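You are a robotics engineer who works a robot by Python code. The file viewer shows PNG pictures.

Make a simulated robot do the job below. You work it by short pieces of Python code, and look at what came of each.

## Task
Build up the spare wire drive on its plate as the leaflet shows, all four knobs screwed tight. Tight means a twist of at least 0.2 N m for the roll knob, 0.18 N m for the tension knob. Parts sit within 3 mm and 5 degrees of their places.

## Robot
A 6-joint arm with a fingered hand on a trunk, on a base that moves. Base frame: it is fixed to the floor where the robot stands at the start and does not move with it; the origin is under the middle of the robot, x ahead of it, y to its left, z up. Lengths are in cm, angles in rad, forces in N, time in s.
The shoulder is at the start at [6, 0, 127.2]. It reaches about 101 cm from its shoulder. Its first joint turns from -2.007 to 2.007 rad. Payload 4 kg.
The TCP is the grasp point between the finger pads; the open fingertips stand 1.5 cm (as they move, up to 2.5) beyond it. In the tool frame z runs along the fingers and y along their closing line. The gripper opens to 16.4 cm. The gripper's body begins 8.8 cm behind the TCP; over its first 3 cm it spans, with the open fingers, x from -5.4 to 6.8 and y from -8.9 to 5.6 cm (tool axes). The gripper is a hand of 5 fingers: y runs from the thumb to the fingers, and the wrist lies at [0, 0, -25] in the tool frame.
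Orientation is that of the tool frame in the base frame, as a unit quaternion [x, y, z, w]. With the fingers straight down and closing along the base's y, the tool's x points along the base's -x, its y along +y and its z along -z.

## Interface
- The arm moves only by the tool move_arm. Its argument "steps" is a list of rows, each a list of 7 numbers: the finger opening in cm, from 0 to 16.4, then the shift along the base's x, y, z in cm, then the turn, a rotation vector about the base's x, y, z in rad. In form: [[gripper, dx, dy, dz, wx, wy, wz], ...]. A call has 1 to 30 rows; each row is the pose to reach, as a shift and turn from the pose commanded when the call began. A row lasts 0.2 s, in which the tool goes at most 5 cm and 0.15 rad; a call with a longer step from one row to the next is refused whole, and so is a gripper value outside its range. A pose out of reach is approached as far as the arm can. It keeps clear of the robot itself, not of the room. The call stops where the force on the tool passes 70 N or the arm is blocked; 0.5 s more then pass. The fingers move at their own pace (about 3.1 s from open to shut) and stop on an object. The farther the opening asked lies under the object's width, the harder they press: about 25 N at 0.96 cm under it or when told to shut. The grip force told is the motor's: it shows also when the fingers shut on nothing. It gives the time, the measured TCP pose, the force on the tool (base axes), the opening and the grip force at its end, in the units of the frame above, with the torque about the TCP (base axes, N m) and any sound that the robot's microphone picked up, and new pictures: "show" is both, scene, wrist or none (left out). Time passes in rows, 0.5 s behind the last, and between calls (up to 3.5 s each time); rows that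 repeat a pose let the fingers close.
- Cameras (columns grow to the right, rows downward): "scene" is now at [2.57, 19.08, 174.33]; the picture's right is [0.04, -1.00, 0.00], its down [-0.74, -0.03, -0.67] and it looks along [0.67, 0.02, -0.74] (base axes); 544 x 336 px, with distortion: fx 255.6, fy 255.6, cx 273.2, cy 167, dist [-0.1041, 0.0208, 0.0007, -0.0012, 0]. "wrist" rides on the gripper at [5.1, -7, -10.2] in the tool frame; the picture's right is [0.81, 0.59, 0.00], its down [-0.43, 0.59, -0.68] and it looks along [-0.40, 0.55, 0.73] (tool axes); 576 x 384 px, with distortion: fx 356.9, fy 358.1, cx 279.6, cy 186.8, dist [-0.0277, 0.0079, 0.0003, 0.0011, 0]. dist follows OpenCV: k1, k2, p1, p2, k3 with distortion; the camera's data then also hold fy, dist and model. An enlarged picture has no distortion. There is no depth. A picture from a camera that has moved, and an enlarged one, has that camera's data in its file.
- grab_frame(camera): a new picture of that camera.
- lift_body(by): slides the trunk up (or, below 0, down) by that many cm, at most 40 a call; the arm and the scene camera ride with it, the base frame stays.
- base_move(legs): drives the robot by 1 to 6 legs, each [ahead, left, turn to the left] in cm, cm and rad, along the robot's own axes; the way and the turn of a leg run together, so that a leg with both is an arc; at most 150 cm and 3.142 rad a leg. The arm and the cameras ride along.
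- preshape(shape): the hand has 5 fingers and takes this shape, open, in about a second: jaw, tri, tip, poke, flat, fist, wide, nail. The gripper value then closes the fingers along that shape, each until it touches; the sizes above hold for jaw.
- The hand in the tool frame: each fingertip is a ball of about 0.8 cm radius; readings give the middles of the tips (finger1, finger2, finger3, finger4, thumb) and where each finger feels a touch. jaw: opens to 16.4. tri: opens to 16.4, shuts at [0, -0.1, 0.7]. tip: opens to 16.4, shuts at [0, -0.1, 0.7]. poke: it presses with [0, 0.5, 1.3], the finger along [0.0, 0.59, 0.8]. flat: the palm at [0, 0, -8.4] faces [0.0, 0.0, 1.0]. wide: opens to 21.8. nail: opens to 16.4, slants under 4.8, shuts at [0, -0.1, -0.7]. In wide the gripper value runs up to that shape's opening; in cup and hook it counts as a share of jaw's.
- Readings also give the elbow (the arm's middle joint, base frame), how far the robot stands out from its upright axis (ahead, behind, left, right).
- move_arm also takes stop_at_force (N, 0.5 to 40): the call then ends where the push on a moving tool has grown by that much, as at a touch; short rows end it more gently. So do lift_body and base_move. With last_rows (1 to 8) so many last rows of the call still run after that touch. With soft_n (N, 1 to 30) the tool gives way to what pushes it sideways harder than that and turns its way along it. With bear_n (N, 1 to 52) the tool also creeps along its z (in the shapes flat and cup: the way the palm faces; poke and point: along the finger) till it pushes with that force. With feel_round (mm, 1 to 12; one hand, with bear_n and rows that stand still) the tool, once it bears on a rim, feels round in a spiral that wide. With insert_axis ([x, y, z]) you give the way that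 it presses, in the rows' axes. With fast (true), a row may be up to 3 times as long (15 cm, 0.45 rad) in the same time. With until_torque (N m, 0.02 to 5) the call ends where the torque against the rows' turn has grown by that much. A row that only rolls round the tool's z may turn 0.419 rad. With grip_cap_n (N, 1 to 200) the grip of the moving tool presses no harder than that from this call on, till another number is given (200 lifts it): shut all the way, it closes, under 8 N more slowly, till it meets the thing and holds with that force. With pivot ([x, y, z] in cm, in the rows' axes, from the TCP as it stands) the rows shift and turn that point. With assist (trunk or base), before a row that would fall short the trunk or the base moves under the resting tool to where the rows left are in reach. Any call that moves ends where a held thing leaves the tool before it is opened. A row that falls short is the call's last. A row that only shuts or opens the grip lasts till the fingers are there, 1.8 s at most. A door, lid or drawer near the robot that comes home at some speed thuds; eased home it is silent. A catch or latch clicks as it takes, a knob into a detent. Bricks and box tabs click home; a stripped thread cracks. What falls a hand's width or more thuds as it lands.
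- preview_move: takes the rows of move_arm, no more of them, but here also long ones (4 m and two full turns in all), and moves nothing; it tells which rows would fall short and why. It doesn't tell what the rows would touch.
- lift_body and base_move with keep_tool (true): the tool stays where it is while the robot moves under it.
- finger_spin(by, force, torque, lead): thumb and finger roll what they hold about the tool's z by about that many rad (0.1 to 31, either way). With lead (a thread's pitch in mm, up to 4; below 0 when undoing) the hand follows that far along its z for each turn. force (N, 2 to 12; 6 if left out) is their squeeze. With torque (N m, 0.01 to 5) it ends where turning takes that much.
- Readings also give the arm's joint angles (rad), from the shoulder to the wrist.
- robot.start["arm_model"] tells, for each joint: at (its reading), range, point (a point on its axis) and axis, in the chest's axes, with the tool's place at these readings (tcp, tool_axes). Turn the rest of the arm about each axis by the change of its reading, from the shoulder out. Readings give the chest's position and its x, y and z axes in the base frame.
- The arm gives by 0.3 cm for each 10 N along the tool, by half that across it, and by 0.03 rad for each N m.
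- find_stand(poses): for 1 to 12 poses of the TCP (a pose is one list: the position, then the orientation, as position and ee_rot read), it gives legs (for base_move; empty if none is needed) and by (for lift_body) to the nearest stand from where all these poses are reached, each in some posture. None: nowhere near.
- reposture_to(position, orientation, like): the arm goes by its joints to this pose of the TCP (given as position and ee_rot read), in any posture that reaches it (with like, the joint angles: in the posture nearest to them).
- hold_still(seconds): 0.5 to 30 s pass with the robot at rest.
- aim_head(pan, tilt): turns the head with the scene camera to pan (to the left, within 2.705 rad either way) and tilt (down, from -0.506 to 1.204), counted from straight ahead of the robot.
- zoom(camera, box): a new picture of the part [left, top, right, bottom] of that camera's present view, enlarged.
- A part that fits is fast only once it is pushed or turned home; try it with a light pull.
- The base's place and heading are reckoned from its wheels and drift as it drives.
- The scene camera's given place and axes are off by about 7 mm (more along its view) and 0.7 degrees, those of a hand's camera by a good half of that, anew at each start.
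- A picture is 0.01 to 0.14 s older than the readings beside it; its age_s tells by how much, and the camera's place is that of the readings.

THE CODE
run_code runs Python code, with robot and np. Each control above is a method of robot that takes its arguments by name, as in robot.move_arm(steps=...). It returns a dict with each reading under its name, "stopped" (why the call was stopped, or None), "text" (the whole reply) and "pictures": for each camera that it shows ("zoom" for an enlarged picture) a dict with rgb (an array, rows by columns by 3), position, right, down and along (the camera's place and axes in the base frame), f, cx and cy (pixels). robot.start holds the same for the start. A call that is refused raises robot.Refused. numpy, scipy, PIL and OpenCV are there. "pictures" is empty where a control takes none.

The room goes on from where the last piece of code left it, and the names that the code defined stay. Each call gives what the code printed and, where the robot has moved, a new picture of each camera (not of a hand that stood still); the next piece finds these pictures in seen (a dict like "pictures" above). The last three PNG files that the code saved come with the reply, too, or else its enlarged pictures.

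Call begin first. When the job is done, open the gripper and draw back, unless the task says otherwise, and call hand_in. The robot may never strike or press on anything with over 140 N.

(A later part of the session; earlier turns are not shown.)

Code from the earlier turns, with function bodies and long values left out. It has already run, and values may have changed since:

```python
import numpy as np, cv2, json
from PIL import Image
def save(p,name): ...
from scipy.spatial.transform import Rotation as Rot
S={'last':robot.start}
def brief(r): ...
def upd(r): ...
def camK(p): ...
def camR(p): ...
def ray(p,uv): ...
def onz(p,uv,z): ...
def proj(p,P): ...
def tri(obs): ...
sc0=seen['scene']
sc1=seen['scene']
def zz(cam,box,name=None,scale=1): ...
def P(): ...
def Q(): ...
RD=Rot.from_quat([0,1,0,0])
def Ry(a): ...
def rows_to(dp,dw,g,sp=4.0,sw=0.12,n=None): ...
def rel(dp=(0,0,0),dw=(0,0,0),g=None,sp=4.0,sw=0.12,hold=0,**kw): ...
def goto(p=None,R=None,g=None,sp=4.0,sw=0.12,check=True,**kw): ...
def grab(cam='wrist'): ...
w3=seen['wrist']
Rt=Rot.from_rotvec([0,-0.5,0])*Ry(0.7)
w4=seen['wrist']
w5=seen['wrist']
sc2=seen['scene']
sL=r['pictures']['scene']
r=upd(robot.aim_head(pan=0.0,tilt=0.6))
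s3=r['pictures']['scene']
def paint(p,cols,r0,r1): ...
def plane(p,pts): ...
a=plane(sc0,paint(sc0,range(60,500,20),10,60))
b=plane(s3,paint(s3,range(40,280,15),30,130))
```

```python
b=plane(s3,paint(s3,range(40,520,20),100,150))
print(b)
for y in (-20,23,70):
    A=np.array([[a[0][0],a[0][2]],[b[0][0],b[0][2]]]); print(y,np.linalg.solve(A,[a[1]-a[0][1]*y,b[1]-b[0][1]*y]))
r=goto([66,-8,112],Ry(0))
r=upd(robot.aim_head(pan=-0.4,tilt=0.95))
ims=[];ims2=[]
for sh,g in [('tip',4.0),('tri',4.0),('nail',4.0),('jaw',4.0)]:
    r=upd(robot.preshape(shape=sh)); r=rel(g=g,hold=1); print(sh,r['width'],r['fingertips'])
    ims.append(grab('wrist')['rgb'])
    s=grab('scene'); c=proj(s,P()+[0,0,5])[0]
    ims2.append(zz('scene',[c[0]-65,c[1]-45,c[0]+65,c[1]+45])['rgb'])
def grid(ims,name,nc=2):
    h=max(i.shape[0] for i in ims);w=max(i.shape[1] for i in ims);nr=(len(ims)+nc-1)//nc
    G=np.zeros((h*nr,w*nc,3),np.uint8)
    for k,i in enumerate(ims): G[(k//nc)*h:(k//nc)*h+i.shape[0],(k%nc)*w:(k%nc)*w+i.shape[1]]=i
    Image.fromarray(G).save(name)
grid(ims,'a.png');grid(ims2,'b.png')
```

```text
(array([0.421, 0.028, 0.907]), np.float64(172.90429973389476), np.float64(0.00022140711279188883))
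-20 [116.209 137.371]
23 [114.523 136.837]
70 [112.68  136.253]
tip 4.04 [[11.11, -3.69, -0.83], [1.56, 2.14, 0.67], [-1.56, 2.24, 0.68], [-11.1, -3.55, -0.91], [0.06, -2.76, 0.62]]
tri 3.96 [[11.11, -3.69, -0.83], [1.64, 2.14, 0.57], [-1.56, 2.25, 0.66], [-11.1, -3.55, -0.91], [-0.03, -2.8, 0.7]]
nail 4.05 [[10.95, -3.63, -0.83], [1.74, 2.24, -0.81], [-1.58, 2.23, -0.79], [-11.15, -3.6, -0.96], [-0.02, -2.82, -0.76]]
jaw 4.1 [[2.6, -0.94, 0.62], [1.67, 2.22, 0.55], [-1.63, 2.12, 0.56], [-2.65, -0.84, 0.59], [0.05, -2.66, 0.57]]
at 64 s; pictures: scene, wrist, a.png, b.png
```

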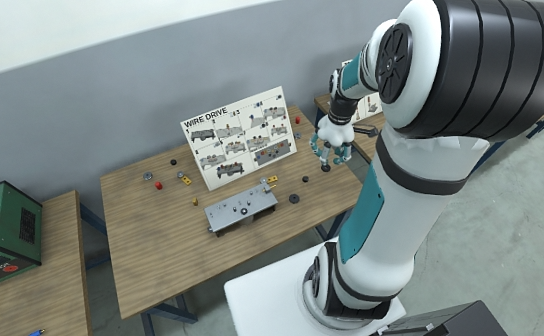

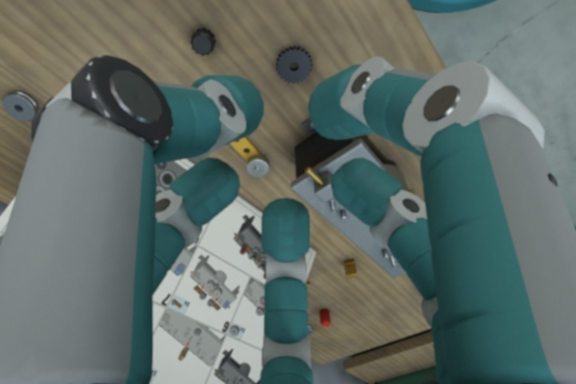

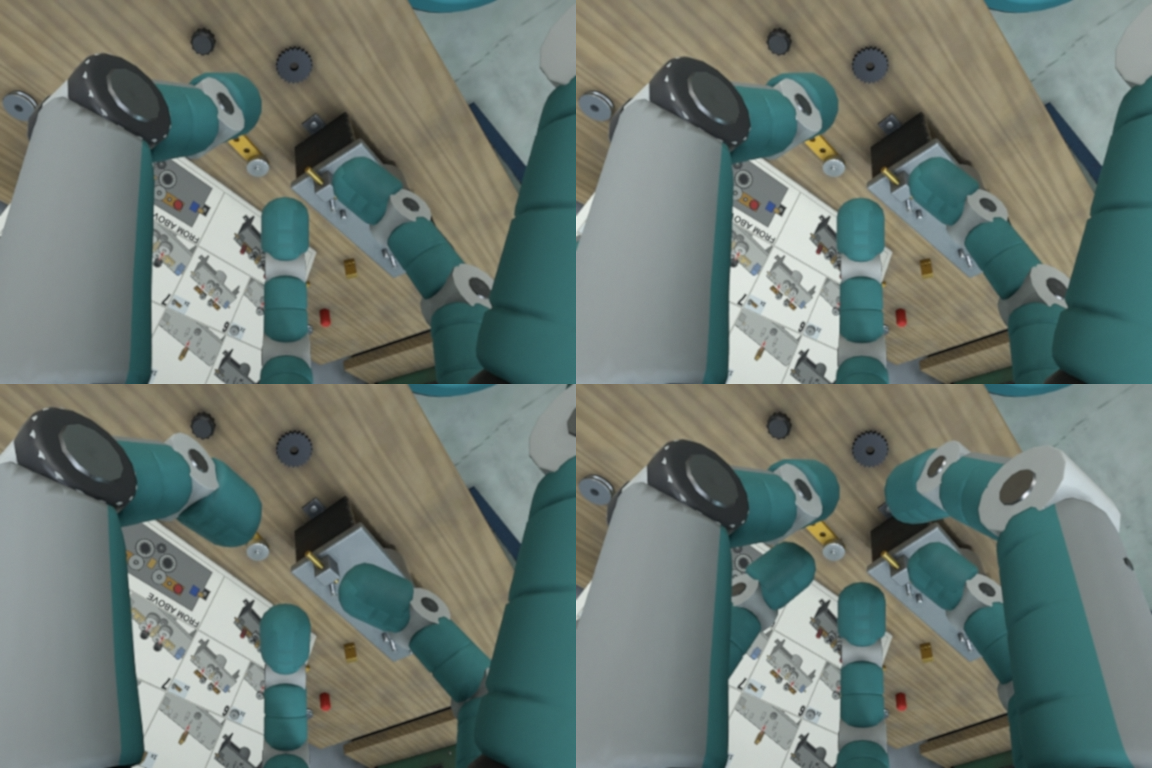

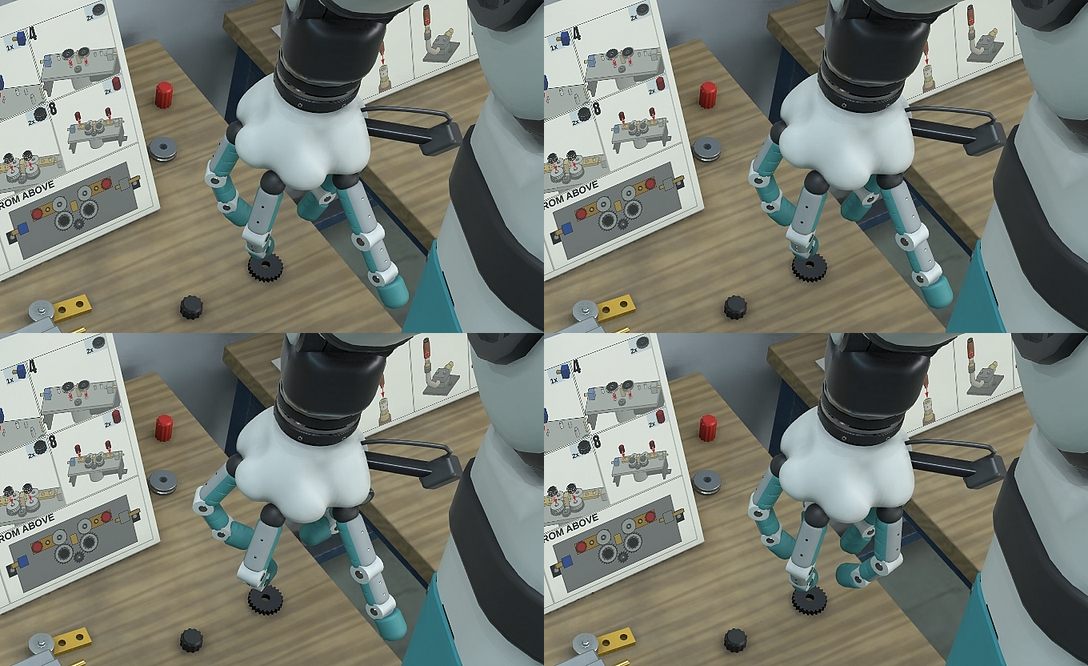

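```python
r=upd(robot.preshape(shape='tip')); S['g']=16.4
r=upd(robot.aim_head(pan=-0.2,tilt=1.0)); s=r['pictures']['scene']
C=tri([(sc2,(285.5,203)),(w3,(446,27))])[0]; print(C)
C=np.array([71.5,17,92.5])
VD=np.array([-0.40,0.55,0.73]);VD/=np.linalg.norm(VD)
def viewpose(C,yaw,h):
    R=Ry(yaw); v=R.apply(VD); return np.array(C)-v*(h/-v[2]),R
def yaw_now():
    return (Q()*RD.inv()).as_rotvec()[2]
def snap(cam,box=None):
    p=grab(cam) if box is None else zz(cam,box)
    p['tcp']=P();p['R']=Q();p['cam']=cam;p['j']=S['last'].get('joint angles'); p['last']={k:v for k,v in S['last'].items() if k not in('pictures','text')}
    return p
V=[]
for yaw in [0.7,0.0,-0.8]:
    p,R=viewpose(C,yaw,11); r=goto(p,R,hold=1); brief(r)
    V.append(snap('wrist',[100,67,460,307]))
    save(V[-1],'v%d.png'%len(V))
print({k:v for k,v in V[-1].items() if k not in('rgb','last')})
```

```text
[69.097 19.75  92.269]
{'stopped': None, 'time_s': 68.7, 'position': [72.12, 6.78, 103.87], 'ee_rot': [-0.342, 0.94, 0.0, -0.002], 'force': [0.0, -0.1, -0.1], 'wrist_torque': [0.0, 0.0, -0.01], 'width': 16.4, 'gripper_force': 0.0, 'joint angles': [0.08, 0.314, 0.0, 2.208, -0.003, 0.623, -2.347]}
{'stopped': None, 'time_s': 70.4, 'position': [65.7, 8.82, 103.41], 'ee_rot': [0.002, 1.0, -0.001, 0.001], 'force': [0.7, 0.4, 0.1], 'wrist_torque': [-0.01, 0.01, -0.02], 'width': 16.4, 'gripper_force': 0.1, 'joint angles': [0.04, 0.19, 0.0, 2.412, -0.003, 0.536, -1.607]}
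{'stopped': None, 'time_s': 72.6, 'position': [61.17, 15.6, 103.41], 'ee_rot': [0.388, 0.922, -0.001, 0.001], 'force': [0.4, 0.1, 0.0], 'wrist_torque': [0.0, -0.02, -0.03], 'width': 16.4, 'gripper_force': 0.1, 'joint angles': [-0.175, 0.101, 0.0, 2.531, -0.003, 0.51, -0.599]}
{'position': array([ 52.71,  14.5 , 113.72]), 'right': array([-0.143,  0.99 , -0.002]), 'down': array([0.728, 0.106, 0.677]), 'along': array([ 0.671,  0.095, -0.736]), 'f': 565.8, 'cx': 287.8, 'cy': 191.7, 'age_s': 0.023, 'tcp': array([ 61.17,  15.6 , 103.41]), 'R': Rotation.from_matrix(array([[-0.699,  0.715,  0.001],
                            [ 0.715,  0.699, -0.003],
                            [-0.003, -0.001, -1.   ]])), 'cam': 'wrist', 'j': [-0.175, 0.101, 0.0, 2.531, -0.003, 0.51, -0.599]}
at 73 s; pictures: scene, wrist, v1.png, v2.png, v3.png
```

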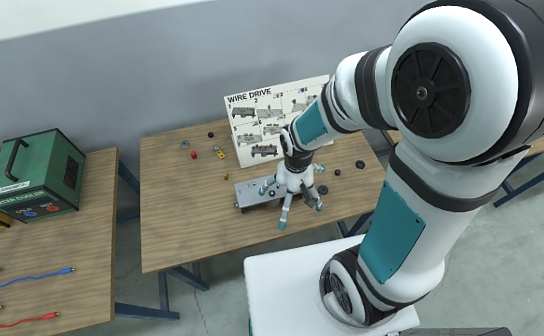

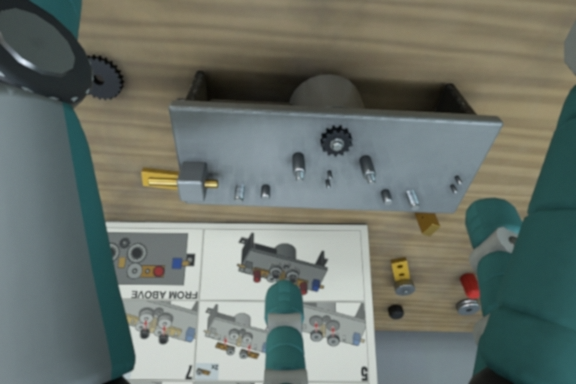

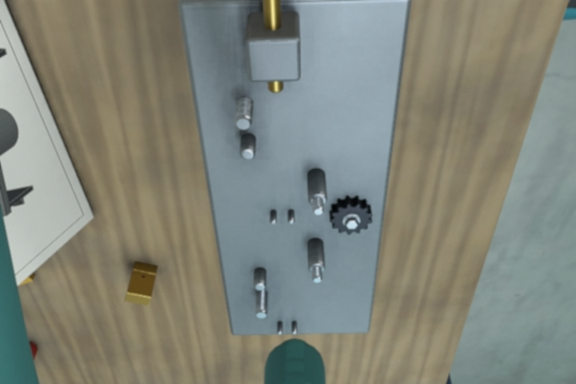

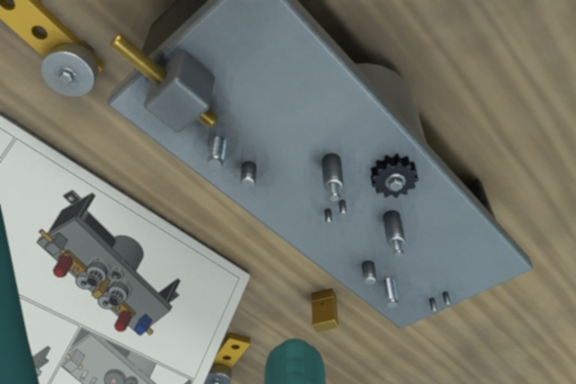

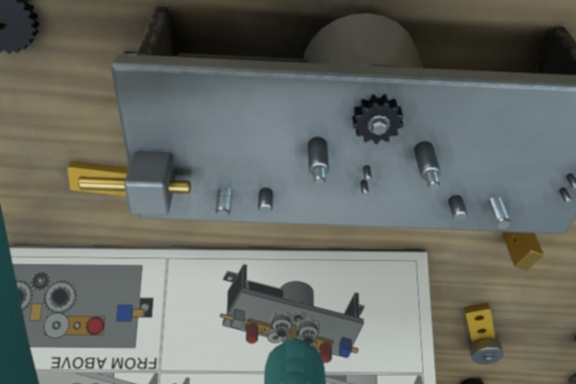

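```python
import time
SZ={'wrist':(576,384),'scene':(544,336)}
def mosaic(cam,box,k):
    W,H=SZ[cam]; tw,th=W/k,H/k
    l,t,rr,bb=box; l=max(l,0);t=max(t,0);rr=min(rr,W);bb=min(bb,H)
    nx=max(1,int(np.ceil((rr-l-tw)/(tw*0.92)-1e-6))+1); ny=max(1,int(np.ceil((bb-t-th)/(th*0.92)-1e-6))+1)
    xs=np.linspace(l,rr-tw,nx) if nx>1 else [np.clip((l+rr-tw)/2,0,W-tw)]
    ys=np.linspace(t,bb-th,ny) if ny>1 else [np.clip((t+bb-th)/2,0,H-th)]
    T=[zz(cam,[x,y,x+tw,y+th]) for y in ys for x in xs]
    if len(T)==1: p=T[0]
    else:
        f=float(np.mean([q['f'] for q in T]))
        x0=min(-q['cx']/q['f'] for q in T);x1=max((q['rgb'].shape[1]-1-q['cx'])/q['f'] for q in T)
        y0=min(-q['cy']/q['f'] for q in T);y1=max((q['rgb'].shape[0]-1-q['cy'])/q['f'] for q in T)
        w=int((x1-x0)*f)+1;h=int((y1-y0)*f)+1;cx=-x0*f;cy=-y0*f
        acc=np.zeros((h,w,3),np.float32);ws=np.zeros((h,w),np.float32)
        for q in T:
            s=f/q['f'];M=np.array([[s,0,cx-s*q['cx']],[0,s,cy-s*q['cy']]]);hh,ww=q['rgb'].shape[:2]
            wt=np.outer(np.minimum(np.minimum(np.arange(hh),np.arange(hh)[::-1]),20),np.minimum(np.minimum(np.arange(ww),np.arange(ww)[::-1]),20)).astype(np.float32)
            wt=cv2.warpAffine(wt,M,(w,h)); acc+=cv2.warpAffine(q['rgb'].astype(np.float32),M,(w,h),flags=cv2.INTER_CUBIC,borderMode=cv2.BORDER_REPLICATE)*wt[...,None]; ws+=wt
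        p=dict(T[0]);p.update(rgb=np.clip(acc/np.maximum(ws,1e-6)[...,None],0,255).astype(np.uint8),f=f,cx=cx,cy=cy)
    p['tcp']=P();p['R']=Q();p['cam']=cam; p['last']={k:v for k,v in S['last'].items() if k not in('pictures','text')}
    return p
r=upd(robot.base_move(legs=[[-7,0,0]],keep_tool=True)); brief(r); print(r['robot x, y, heading'])
C=np.array([70.5,17.5,92.5])
V=[]
t0=time.time()
for yaw in [0.7,-0.1,-0.9]:
    p,R=viewpose(C,yaw,10); r=goto(p,R,hold=1)
    V.append(mosaic('wrist',[100,20,520,330],3))
print(time.time()-t0)
save(V[-1],'a.png')
```

```text
{'stopped': None, 'time_s': 74.9, 'position': [61.15, 15.55, 103.43], 'ee_rot': [0.388, 0.922, -0.002, 0.001], 'force': [0.3, 0.3, 0.8], 'wrist_torque': [-0.01, -0.03, 0.0], 'width': 16.4, 'gripper_force': 0.0, 'joint angles': [-0.141, 0.248, 0.0, 2.323, -0.002, 0.569, -0.632]}
[17.86, 10.4, -0.004]
70.08625316619873
at 82 s; pictures: scene, wrist, a.png
```

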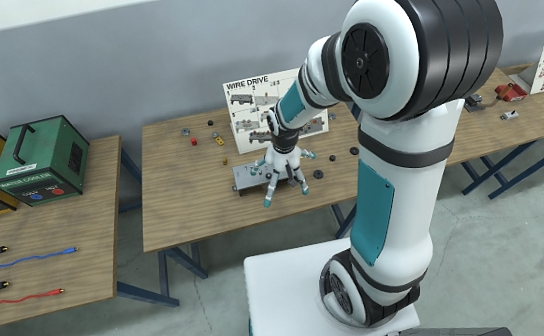

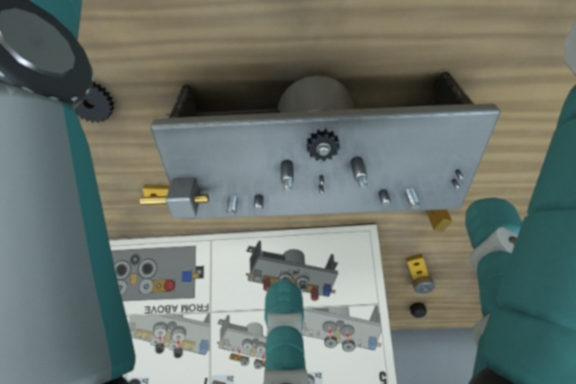

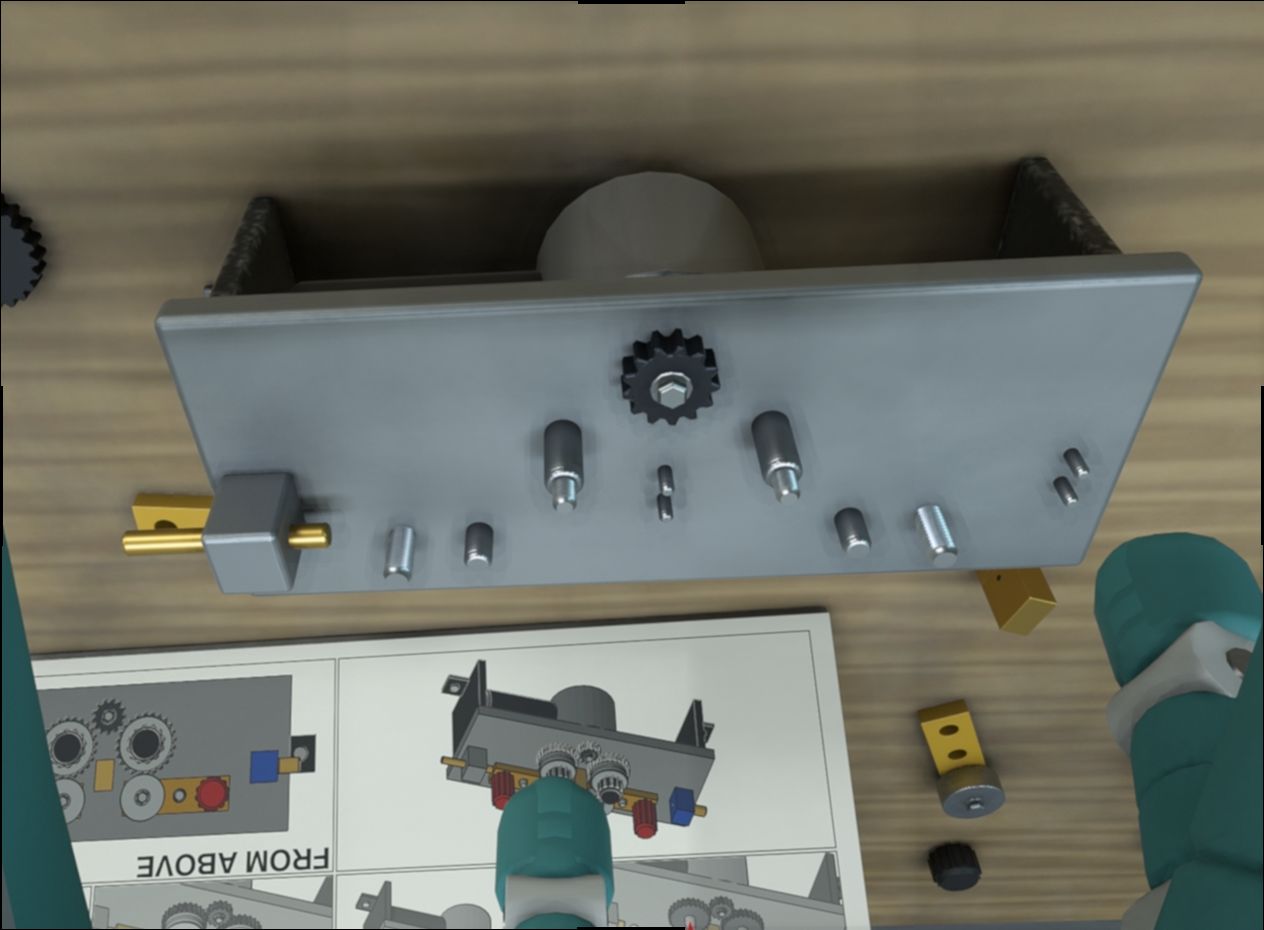

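```python
for yaw in [-1.8,-2.7,-3.7]:
    p,R=viewpose(C,yaw,10.5); r=goto(p,R,hold=1); brief(r)
    V.append(mosaic('wrist',[100,20,520,330],3))
save(V[3],'a.png');save(V[4],'b.png');save(V[5],'c.png')
```

```text
{'stopped': None, 'time_s': 83.8, 'position': [64.42, 24.99, 103.06], 'ee_rot': [0.781, 0.625, -0.002, 0.001], 'force': [-0.3, -0.7, 1.0], 'wrist_torque': [-0.02, -0.02, 0.0], 'width': 16.4, 'gripper_force': 0.0, 'joint angles': [-0.351, 0.37, 0.0, 2.149, -0.002, 0.625, 0.571]}
{'stopped': None, 'time_s': 85.9, 'position': [71.99, 27.02, 102.95], 'ee_rot': [0.976, 0.218, 0.003, 0.003], 'force': [1.0, 0.6, 1.2], 'wrist_torque': [0.02, -0.01, 0.01], 'width': 16.4, 'gripper_force': 0.1, 'joint angles': [-0.339, 0.525, 0.0, 1.894, -0.009, 0.716, 1.475]}
{'stopped': None, 'time_s': 88.2, 'position': [79.66, 21.22, 102.91], 'ee_rot': [0.961, -0.277, 0.0, -0.001], 'force': [-0.4, -1.1, 0.8], 'wrist_torque': [-0.01, 0.01, 0.0], 'width': 16.4, 'gripper_force': 0.1, 'joint angles': [-0.192, 0.653, 0.0, 1.667, 0.003, 0.819, 2.318]}
at 88 s; pictures: scene, wrist, a.png, b.png, c.png
```

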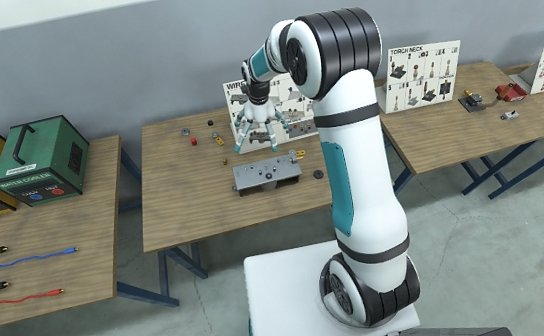

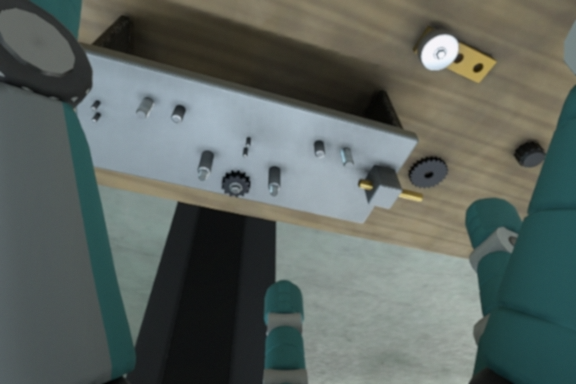

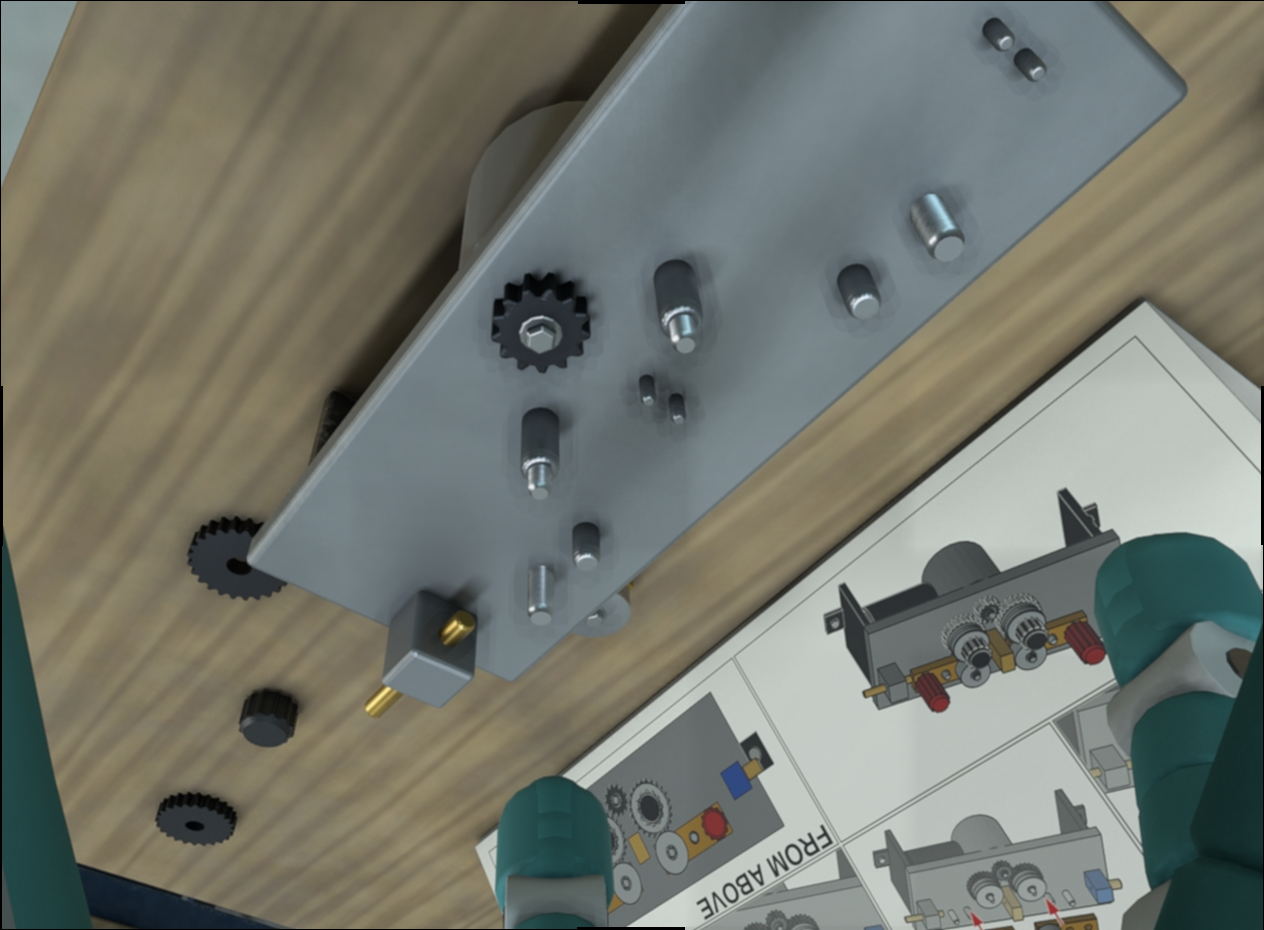

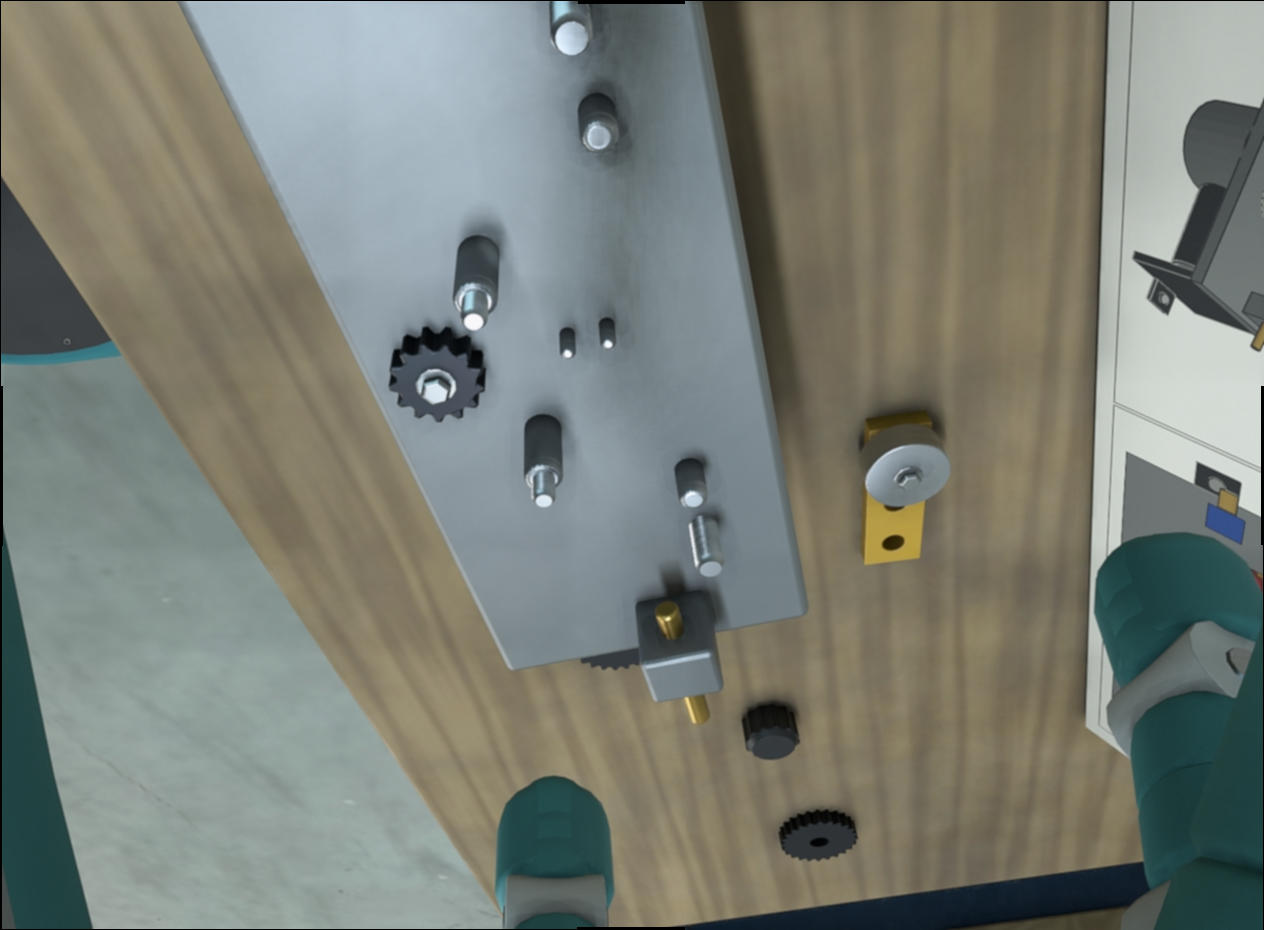

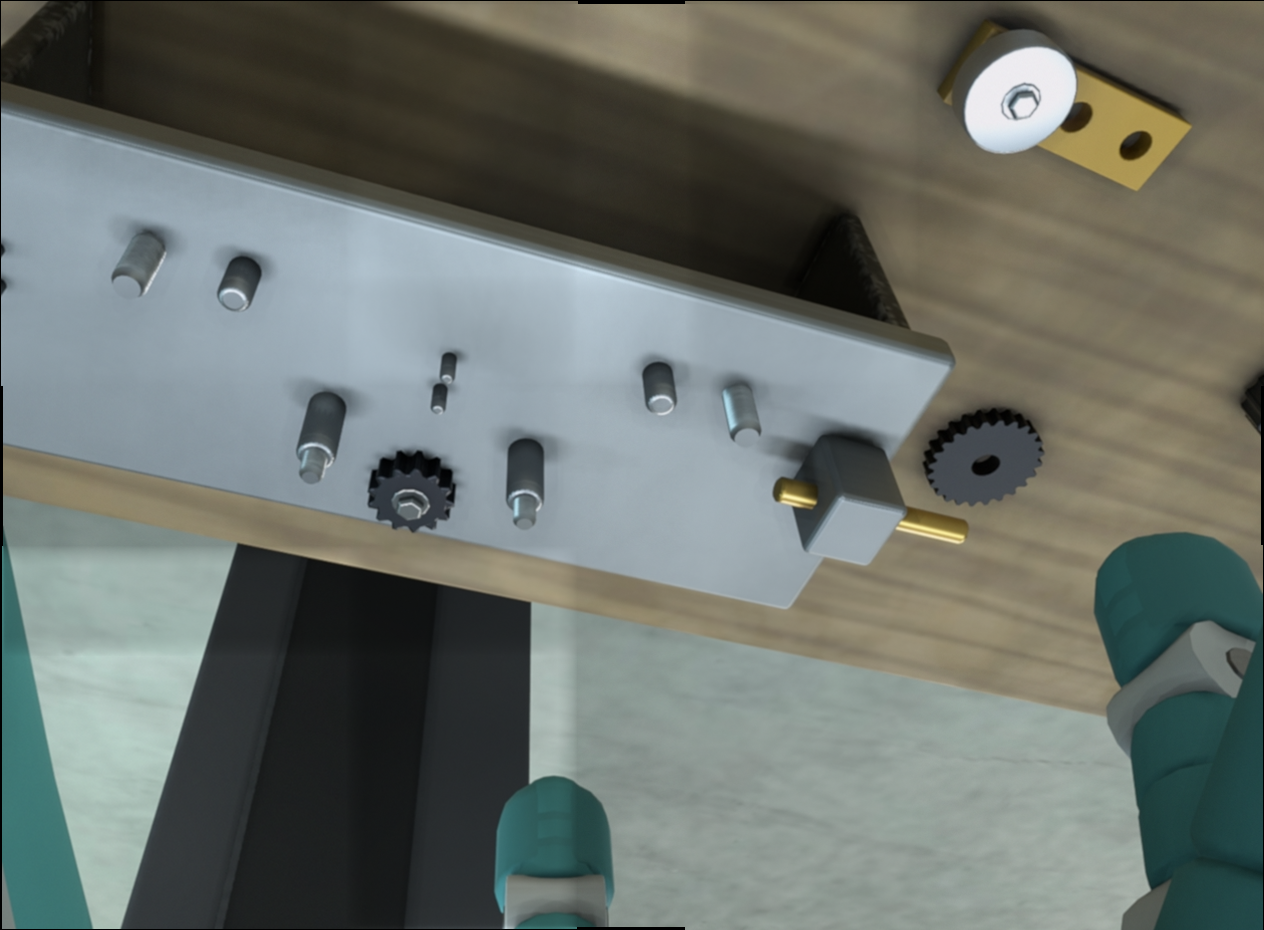

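```python
save(V[0],'a.png');save(V[1],'b.png')
for v in V: print(v['rgb'].shape,v['f'],v['cx'],v['cy'], v['R'].inv().apply(v['position']-v['tcp']), (v['R'].inv()*Rot.from_matrix(camR(v))).as_rotvec())
```

```text
(930, 1264, 3) 1059.6111111111109 541.0502442465204 500.7406721926937 [  5.06   -7.027 -10.381] [-0.717 -0.235  0.598]
(930, 1264, 3) 1059.6111111111109 541.0502442465204 500.7406721926937 [  5.238  -6.86  -10.291] [-0.716 -0.235  0.6  ]
(930, 1264, 3) 1059.6111111111109 541.0502442465204 500.7406721926937 [  5.096  -7.036 -10.225] [-0.718 -0.23   0.599]
(930, 1264, 3) 1059.6111111111109 541.0502442465204 500.7406721926937 [  5.077  -7.187 -10.196] [-0.718 -0.233  0.599]
(930, 1264, 3) 1059.6111111111109 541.0502442465204 500.7406721926937 [  5.05   -7.023 -10.048] [-0.719 -0.236  0.6  ]
(930, 1264, 3) 1059.6111111111109 541.0502442465204 500.7406721926937 [  5.276  -6.931 -10.28 ] [-0.72  -0.234  0.598]
at 88 s; pictures: a.png, b.png
```

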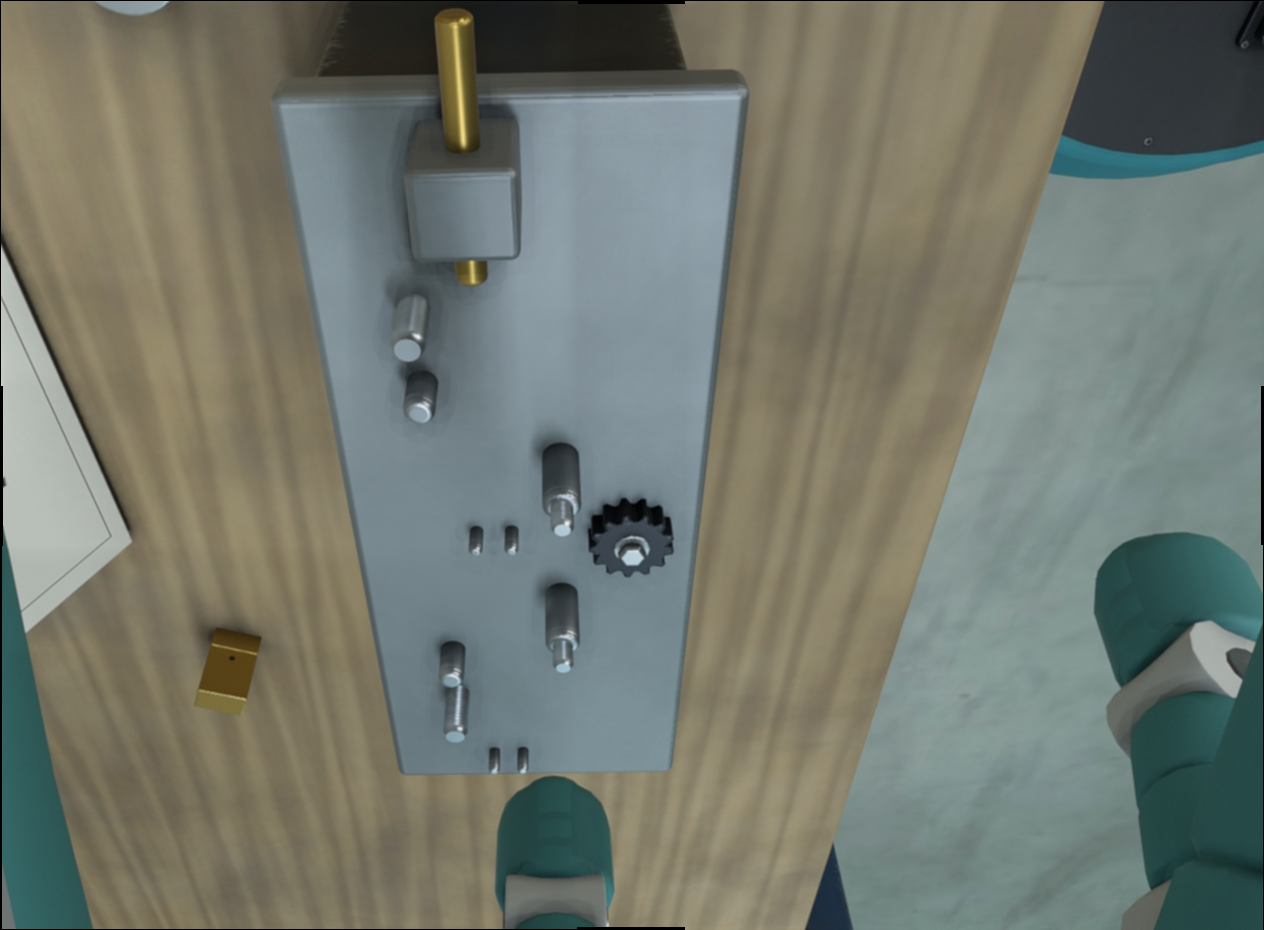

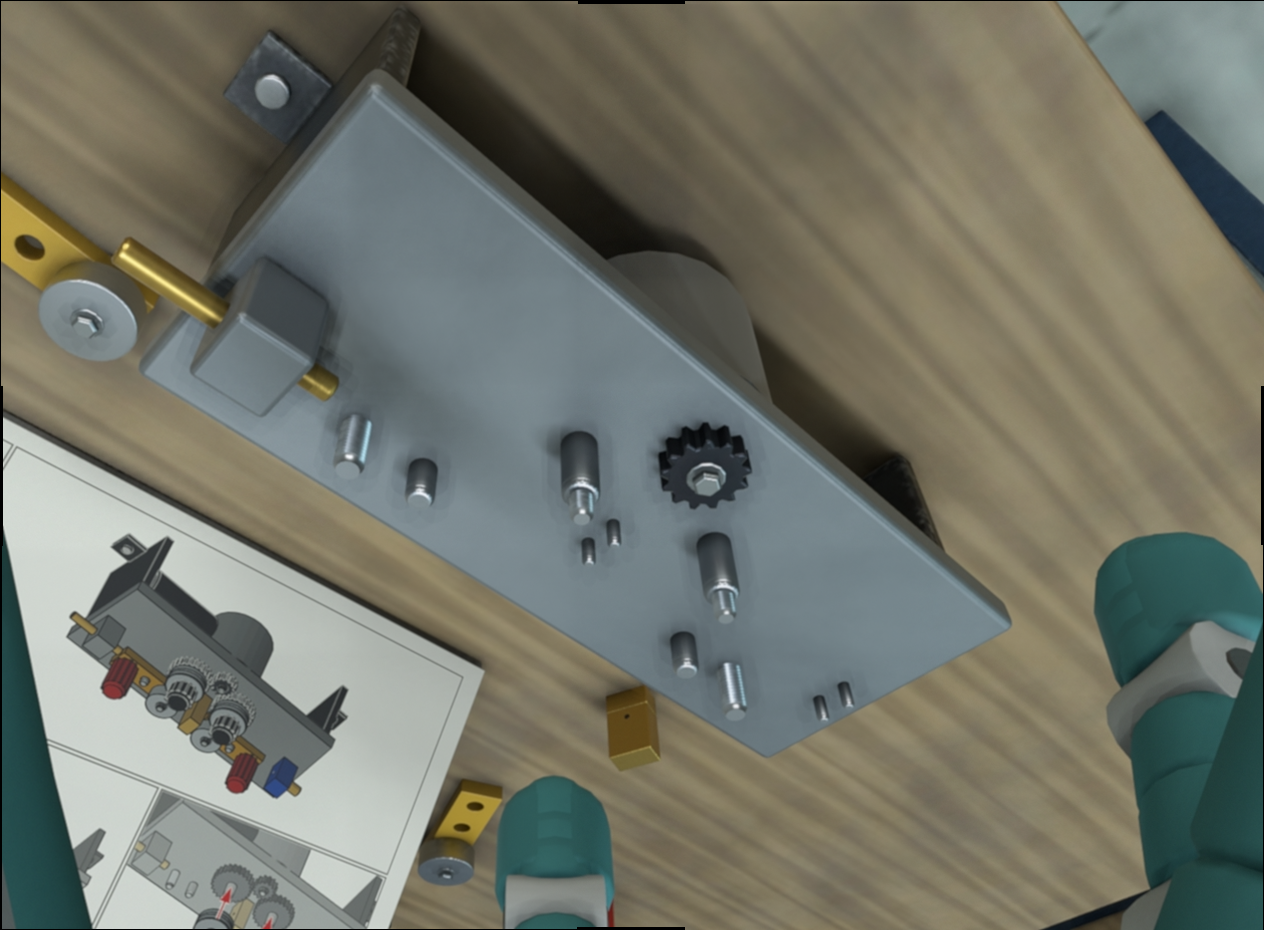

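```python
from scipy.optimize import least_squares
OB=[dict(sR=(407,350),pR=(419.5,413),shR=(562,529),shL=(563,667),c1=(511.5,552),c2=(476,552),pL=(452,681),sL=(455,736),b1=(523,770),b2=(495,770),pin=(632,555),lf=(111,537)),
dict(sR=(348,469),pR=(420,499),shR=(582,519),shL=(726,618),c1=(614.5,542),c2=(588.5,561),pL=(686,673),sL=(736,714),b1=(848,705),b2=(823.5,718),pin=(707,485),aR=(85,325),aL=(446,874),lf=(462,676),lm=(15,447)),
dict(sR=(397,576),pR=(478,562),shR=(565,506),shL=(789,495),c1=(666,490),c2=(666,517),pL=(858,549),sL=(945,559),b1=(1082,472),b2=(1071,501),pin=(672,395),aL=(974,802),lf=(809,630),lm=(339,658)),
dict(sR=(541,618),pR=(586,564),shR=(540,493),shL=(686,345),c1=(648,401),c2=(678,420),pL=(865,309),sL=(949,248),b1=(1005,42),b2=(1038,72),pin=(540,339),g1=(239,566),g2=(194,826),lf=(1136,336),lm=(737,656)),
dict(sR=(710,568),pR=(693,499),shR=(544,500),shL=(474,321),c1=(568,354),c2=(608,344),pL=(599,136),sL=(572,38),pin=(435,392),aR=(909,479),g2=(819,842),lm=(1114,403)),
dict(sR=(747,437),pR=(661,405),shR=(524,522),shL=(311,475),c1=(438,410),c2=(447,380),pL=(234,299),sL=(127,286),pin=(409,511),aR=(1024,105),g1=(986,465))]
names=sorted({k for o in OB for k in o})
X0=np.array([tri([(v,o[k]) for v,o in zip(V,OB) if k in o])[0] for k in names])
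def orth(M):
    u,s,vt=np.linalg.svd(M); return u@vt
def pp(Rc,c,v,X):
    q=(np.atleast_2d(X)-c)@Rc; return np.stack([v['f']*q[:,0]/q[:,2]+v['cx'],v['f']*q[:,1]/q[:,2]+v['cy']],1)
def ba_pose(v,he,d):
    Rc=orth(camR(v)); c=np.array(v['position'])+Rc@he[:3]; Rc=Rc@Rot.from_rotvec(he[3:]).as_matrix()
    return Rot.from_rotvec(d[3:]).as_matrix()@Rc,c+d[:3]
def res(x):
    he=x[:6];D=x[6:6+6*len(V)].reshape(-1,6);X=x[6+6*len(V):].reshape(-1,3);out=[he[:3]/0.4,he[3:]/0.007]
    for v,o,d in zip(V,OB,D):
        Rc,c=ba_pose(v,he,d); ks=list(o); out.append((pp(Rc,c,v,X[[names.index(k) for k in ks]])-np.array([o[k] for k in ks])).ravel()/0.8)
        out+= [d[:3]/0.07,d[3:]/0.002]
    return np.concatenate(out)
s=least_squares(res,np.r_[np.zeros(6+6*len(V)),X0.ravel()])
he=s.x[:6];D=s.x[6:6+6*len(V)].reshape(-1,6);X=s.x[6+6*len(V):].reshape(-1,3)
cov=np.linalg.inv(s.jac.T@s.jac); sd=np.sqrt(np.diag(cov))
print('cost',2*s.cost,len(s.fun)-len(s.x)); print('he',he,sd[:6]); print(D*[1,1,1,1000,1000,1000])
for k,x in zip(names,X): print(k,x)
```

```text
cost 100.96789574396071 107
he [-0.256  0.037  0.034  0.001  0.     0.002] [0.125 0.393 0.396 0.002 0.005 0.005]
[[-0.047  0.004 -0.02  -1.025  1.782 -0.991]
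 [ 0.044 -0.088 -0.055 -0.015  1.105  0.059]
 [-0.031  0.007  0.061 -1.386 -2.008  0.396]
 [ 0.097  0.028 -0.053 -0.436  0.366 -2.191]
 [-0.015  0.021  0.058 -0.067 -1.281  1.299]
 [-0.048  0.028  0.009  1.789  0.408  1.331]]
aL [97.975 39.877 84.387]
aR [81.72   7.988 84.459]
b1 [70.24  31.717 91.643]
b2 [71.251 31.82  91.638]
c1 [71.21  20.811 91.68 ]
c2 [72.211 20.903 91.686]
g1 [69.762 -0.574 82.949]
g2 [ 78.429 -20.301  82.81 ]
lf [86.441 29.405 83.358]
lm [89.007  9.308 83.41 ]
pL [72.821 26.26  92.126]
pR [73.745 15.767 92.088]
pin [67.832 20.526 91.955]
sL [72.618 28.485 92.615]
sR [73.961 13.552 92.582]
shL [69.574 23.43  93.641]
shR [70.069 17.99  93.656]
at 88 s; pictures: none, as the robot has not moved
```

```python
PT=dict(zip(names,X))
C=np.array([71,20.5,92])
def viewR(C,R,d):
    return np.array(C)-R.apply(VD)*d,R
r=goto([74,21,112],Ry(-2.7))
r=goto([66,21,115],Ry(-1.2))
p,R=viewR(C,Rot.from_rotvec([0,0.45,0])*Ry(-0.9),30); r=goto(p,R,hold=1); brief(r); V.append(mosaic('wrist',[150,100,430,280],4))
p,R=viewR(C,Rot.from_rotvec([0,0.35,0])*Ry(-0.9),13); r=goto(p,R,hold=1); brief(r); V.append(mosaic('wrist',[100,60,520,300],3))
p,R=viewR(C+[0,-6,0],Ry(-0.9),15); r=goto(p,R,hold=1); brief(r); V.append(mosaic('wrist',[100,60,520,300],3))
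p,R=viewR(C+[0,6,0],Ry(-0.9),15); r=goto(p,R,hold=1); brief(r); V.append(mosaic('wrist',[100,60,520,300],3))
save(V[6],'a.png');save(V[7],'b.png')
```

```text
would fall short: row 5 (row 5: joint 5 at its end (1 is at the shoulder); short by 1.0 cm and 0.087 rad; the last pose is in reach with the trunk moved by 5.0 cm; with assist the robot looks for a place from which the rows are in reach)
fingertips at the last pose, as now bent (base frame): [[53.6, 26.3, 126.0], [63.9, 28.3, 119.0], [69.7, 20.0, 116.1], [66.1, 8.6, 119.9], [55.3, 14.1, 123.2]]
Traceback (most recent call last):
  File "code21", line 8, in <module>
    p,R=viewR(C,Rot.from_rotvec([0,0.45,0])*Ry(-0.9),30); r=goto(p,R,hold=1); brief(r); V.append(mosaic('wrist',[150,100,430,280],4))
                                                            ~~~~^^^^^^^^^^^^
  File "code8", line 24, in goto
    if not t.startswith('every row is in reach'): print(t); raise RuntimeError('reach')
                                                            ^^^^^^^^^^^^^^^^^^^^^^^^^^^
RuntimeError: reach
at 93 s; pictures: scene, wrist
```

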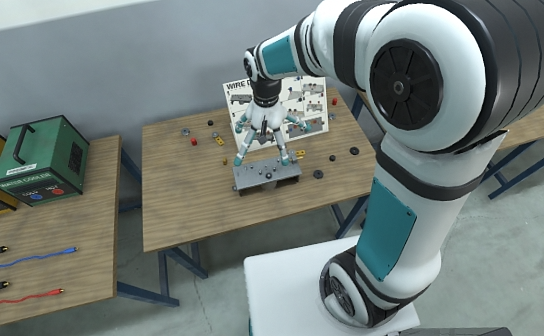

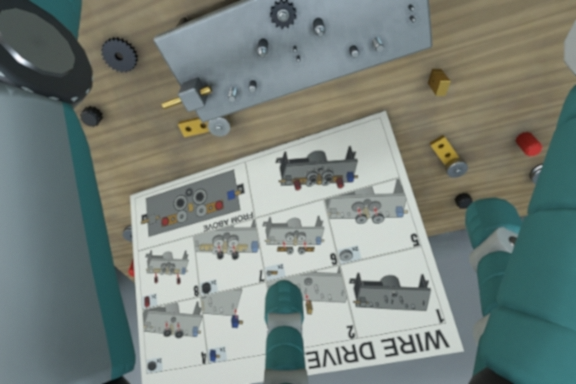

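```python
p,R=viewR(C,Rot.from_rotvec([0,0.25,0])*Ry(-0.9),28); r=goto(p,R,hold=1); brief(r); V.append(mosaic('wrist',[150,100,430,280],4))
p,R=viewR(C,Rot.from_rotvec([0,0.45,0])*Ry(-0.9),13); r=goto(p,R,hold=1); brief(r); V.append(mosaic('wrist',[100,60,520,300],3))
p,R=viewR(C+[0,-6,0],Ry(-0.9),15); r=goto(p,R,hold=1); brief(r); V.append(mosaic('wrist',[100,60,520,300],3))
p,R=viewR(C+[0,6,0],Ry(-0.9),15); r=goto(p,R,hold=1); brief(r); V.append(mosaic('wrist',[100,60,520,300],3))
from PIL import ImageDraw
def mark(v,pts,Rc=None,c=None):
    im=Image.fromarray(v['rgb'].copy()); d=ImageDraw.Draw(im)
    if Rc is None: Rc,c=ba_pose(v,he,np.zeros(6))
    for u in pp(Rc,c,v,np.array(pts)): d.ellipse([u[0]-1.5,u[1]-1.5,u[0]+1.5,u[1]+1.5],fill='red')
    return im
mark(V[6],X).save('a.png');mark(V[7],X).save('b.png');mark(V[9],X).save('c.png')
```

```text
{'stopped': None, 'time_s': 94.8, 'position': [57.35, 19.69, 116.68], 'ee_rot': [0.431, 0.893, -0.054, -0.117], 'force': [-0.1, 0.5, -0.4], 'wrist_torque': [0.03, 0.03, 0.02], 'width': 16.4, 'gripper_force': 0.0, 'joint angles': [-0.229, 0.066, 0.0, 2.147, 0.066, 1.178, -0.478]}
{'stopped': None, 'time_s': 96.2, 'position': [66.99, 19.97, 104.49], 'ee_rot': [0.425, 0.878, -0.098, -0.199], 'force': [0.1, 0.1, 0.7], 'wrist_torque': [0.03, 0.0, -0.01], 'width': 16.4, 'gripper_force': 0.1, 'joint angles': [-0.182, 0.628, 0.0, 1.744, 0.08, 1.211, -0.538]}
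{'stopped': None, 'time_s': 97.6, 'position': [61.03, 14.34, 102.95], 'ee_rot': [0.434, 0.901, 0.001, 0.001], 'force': [0.9, 0.8, 0.7], 'wrist_torque': [0.0, 0.02, 0.02], 'width': 16.4, 'gripper_force': 0.0, 'joint angles': [-0.106, 0.257, 0.0, 2.328, 0.005, 0.553, -0.572]}
{'stopped': None, 'time_s': 98.8, 'position': [60.78, 26.01, 103.04], 'ee_rot': [0.435, 0.901, 0.0, -0.001], 'force': [-0.3, 0.1, -0.3], 'wrist_torque': [-0.04, -0.01, -0.02], 'width': 16.4, 'gripper_force': 0.1, 'joint angles': [-0.403, 0.307, 0.0, 2.246, 0.002, 0.586, -0.271]}
at 99 s; pictures: scene, wrist, a.png, b.png, c.png
```

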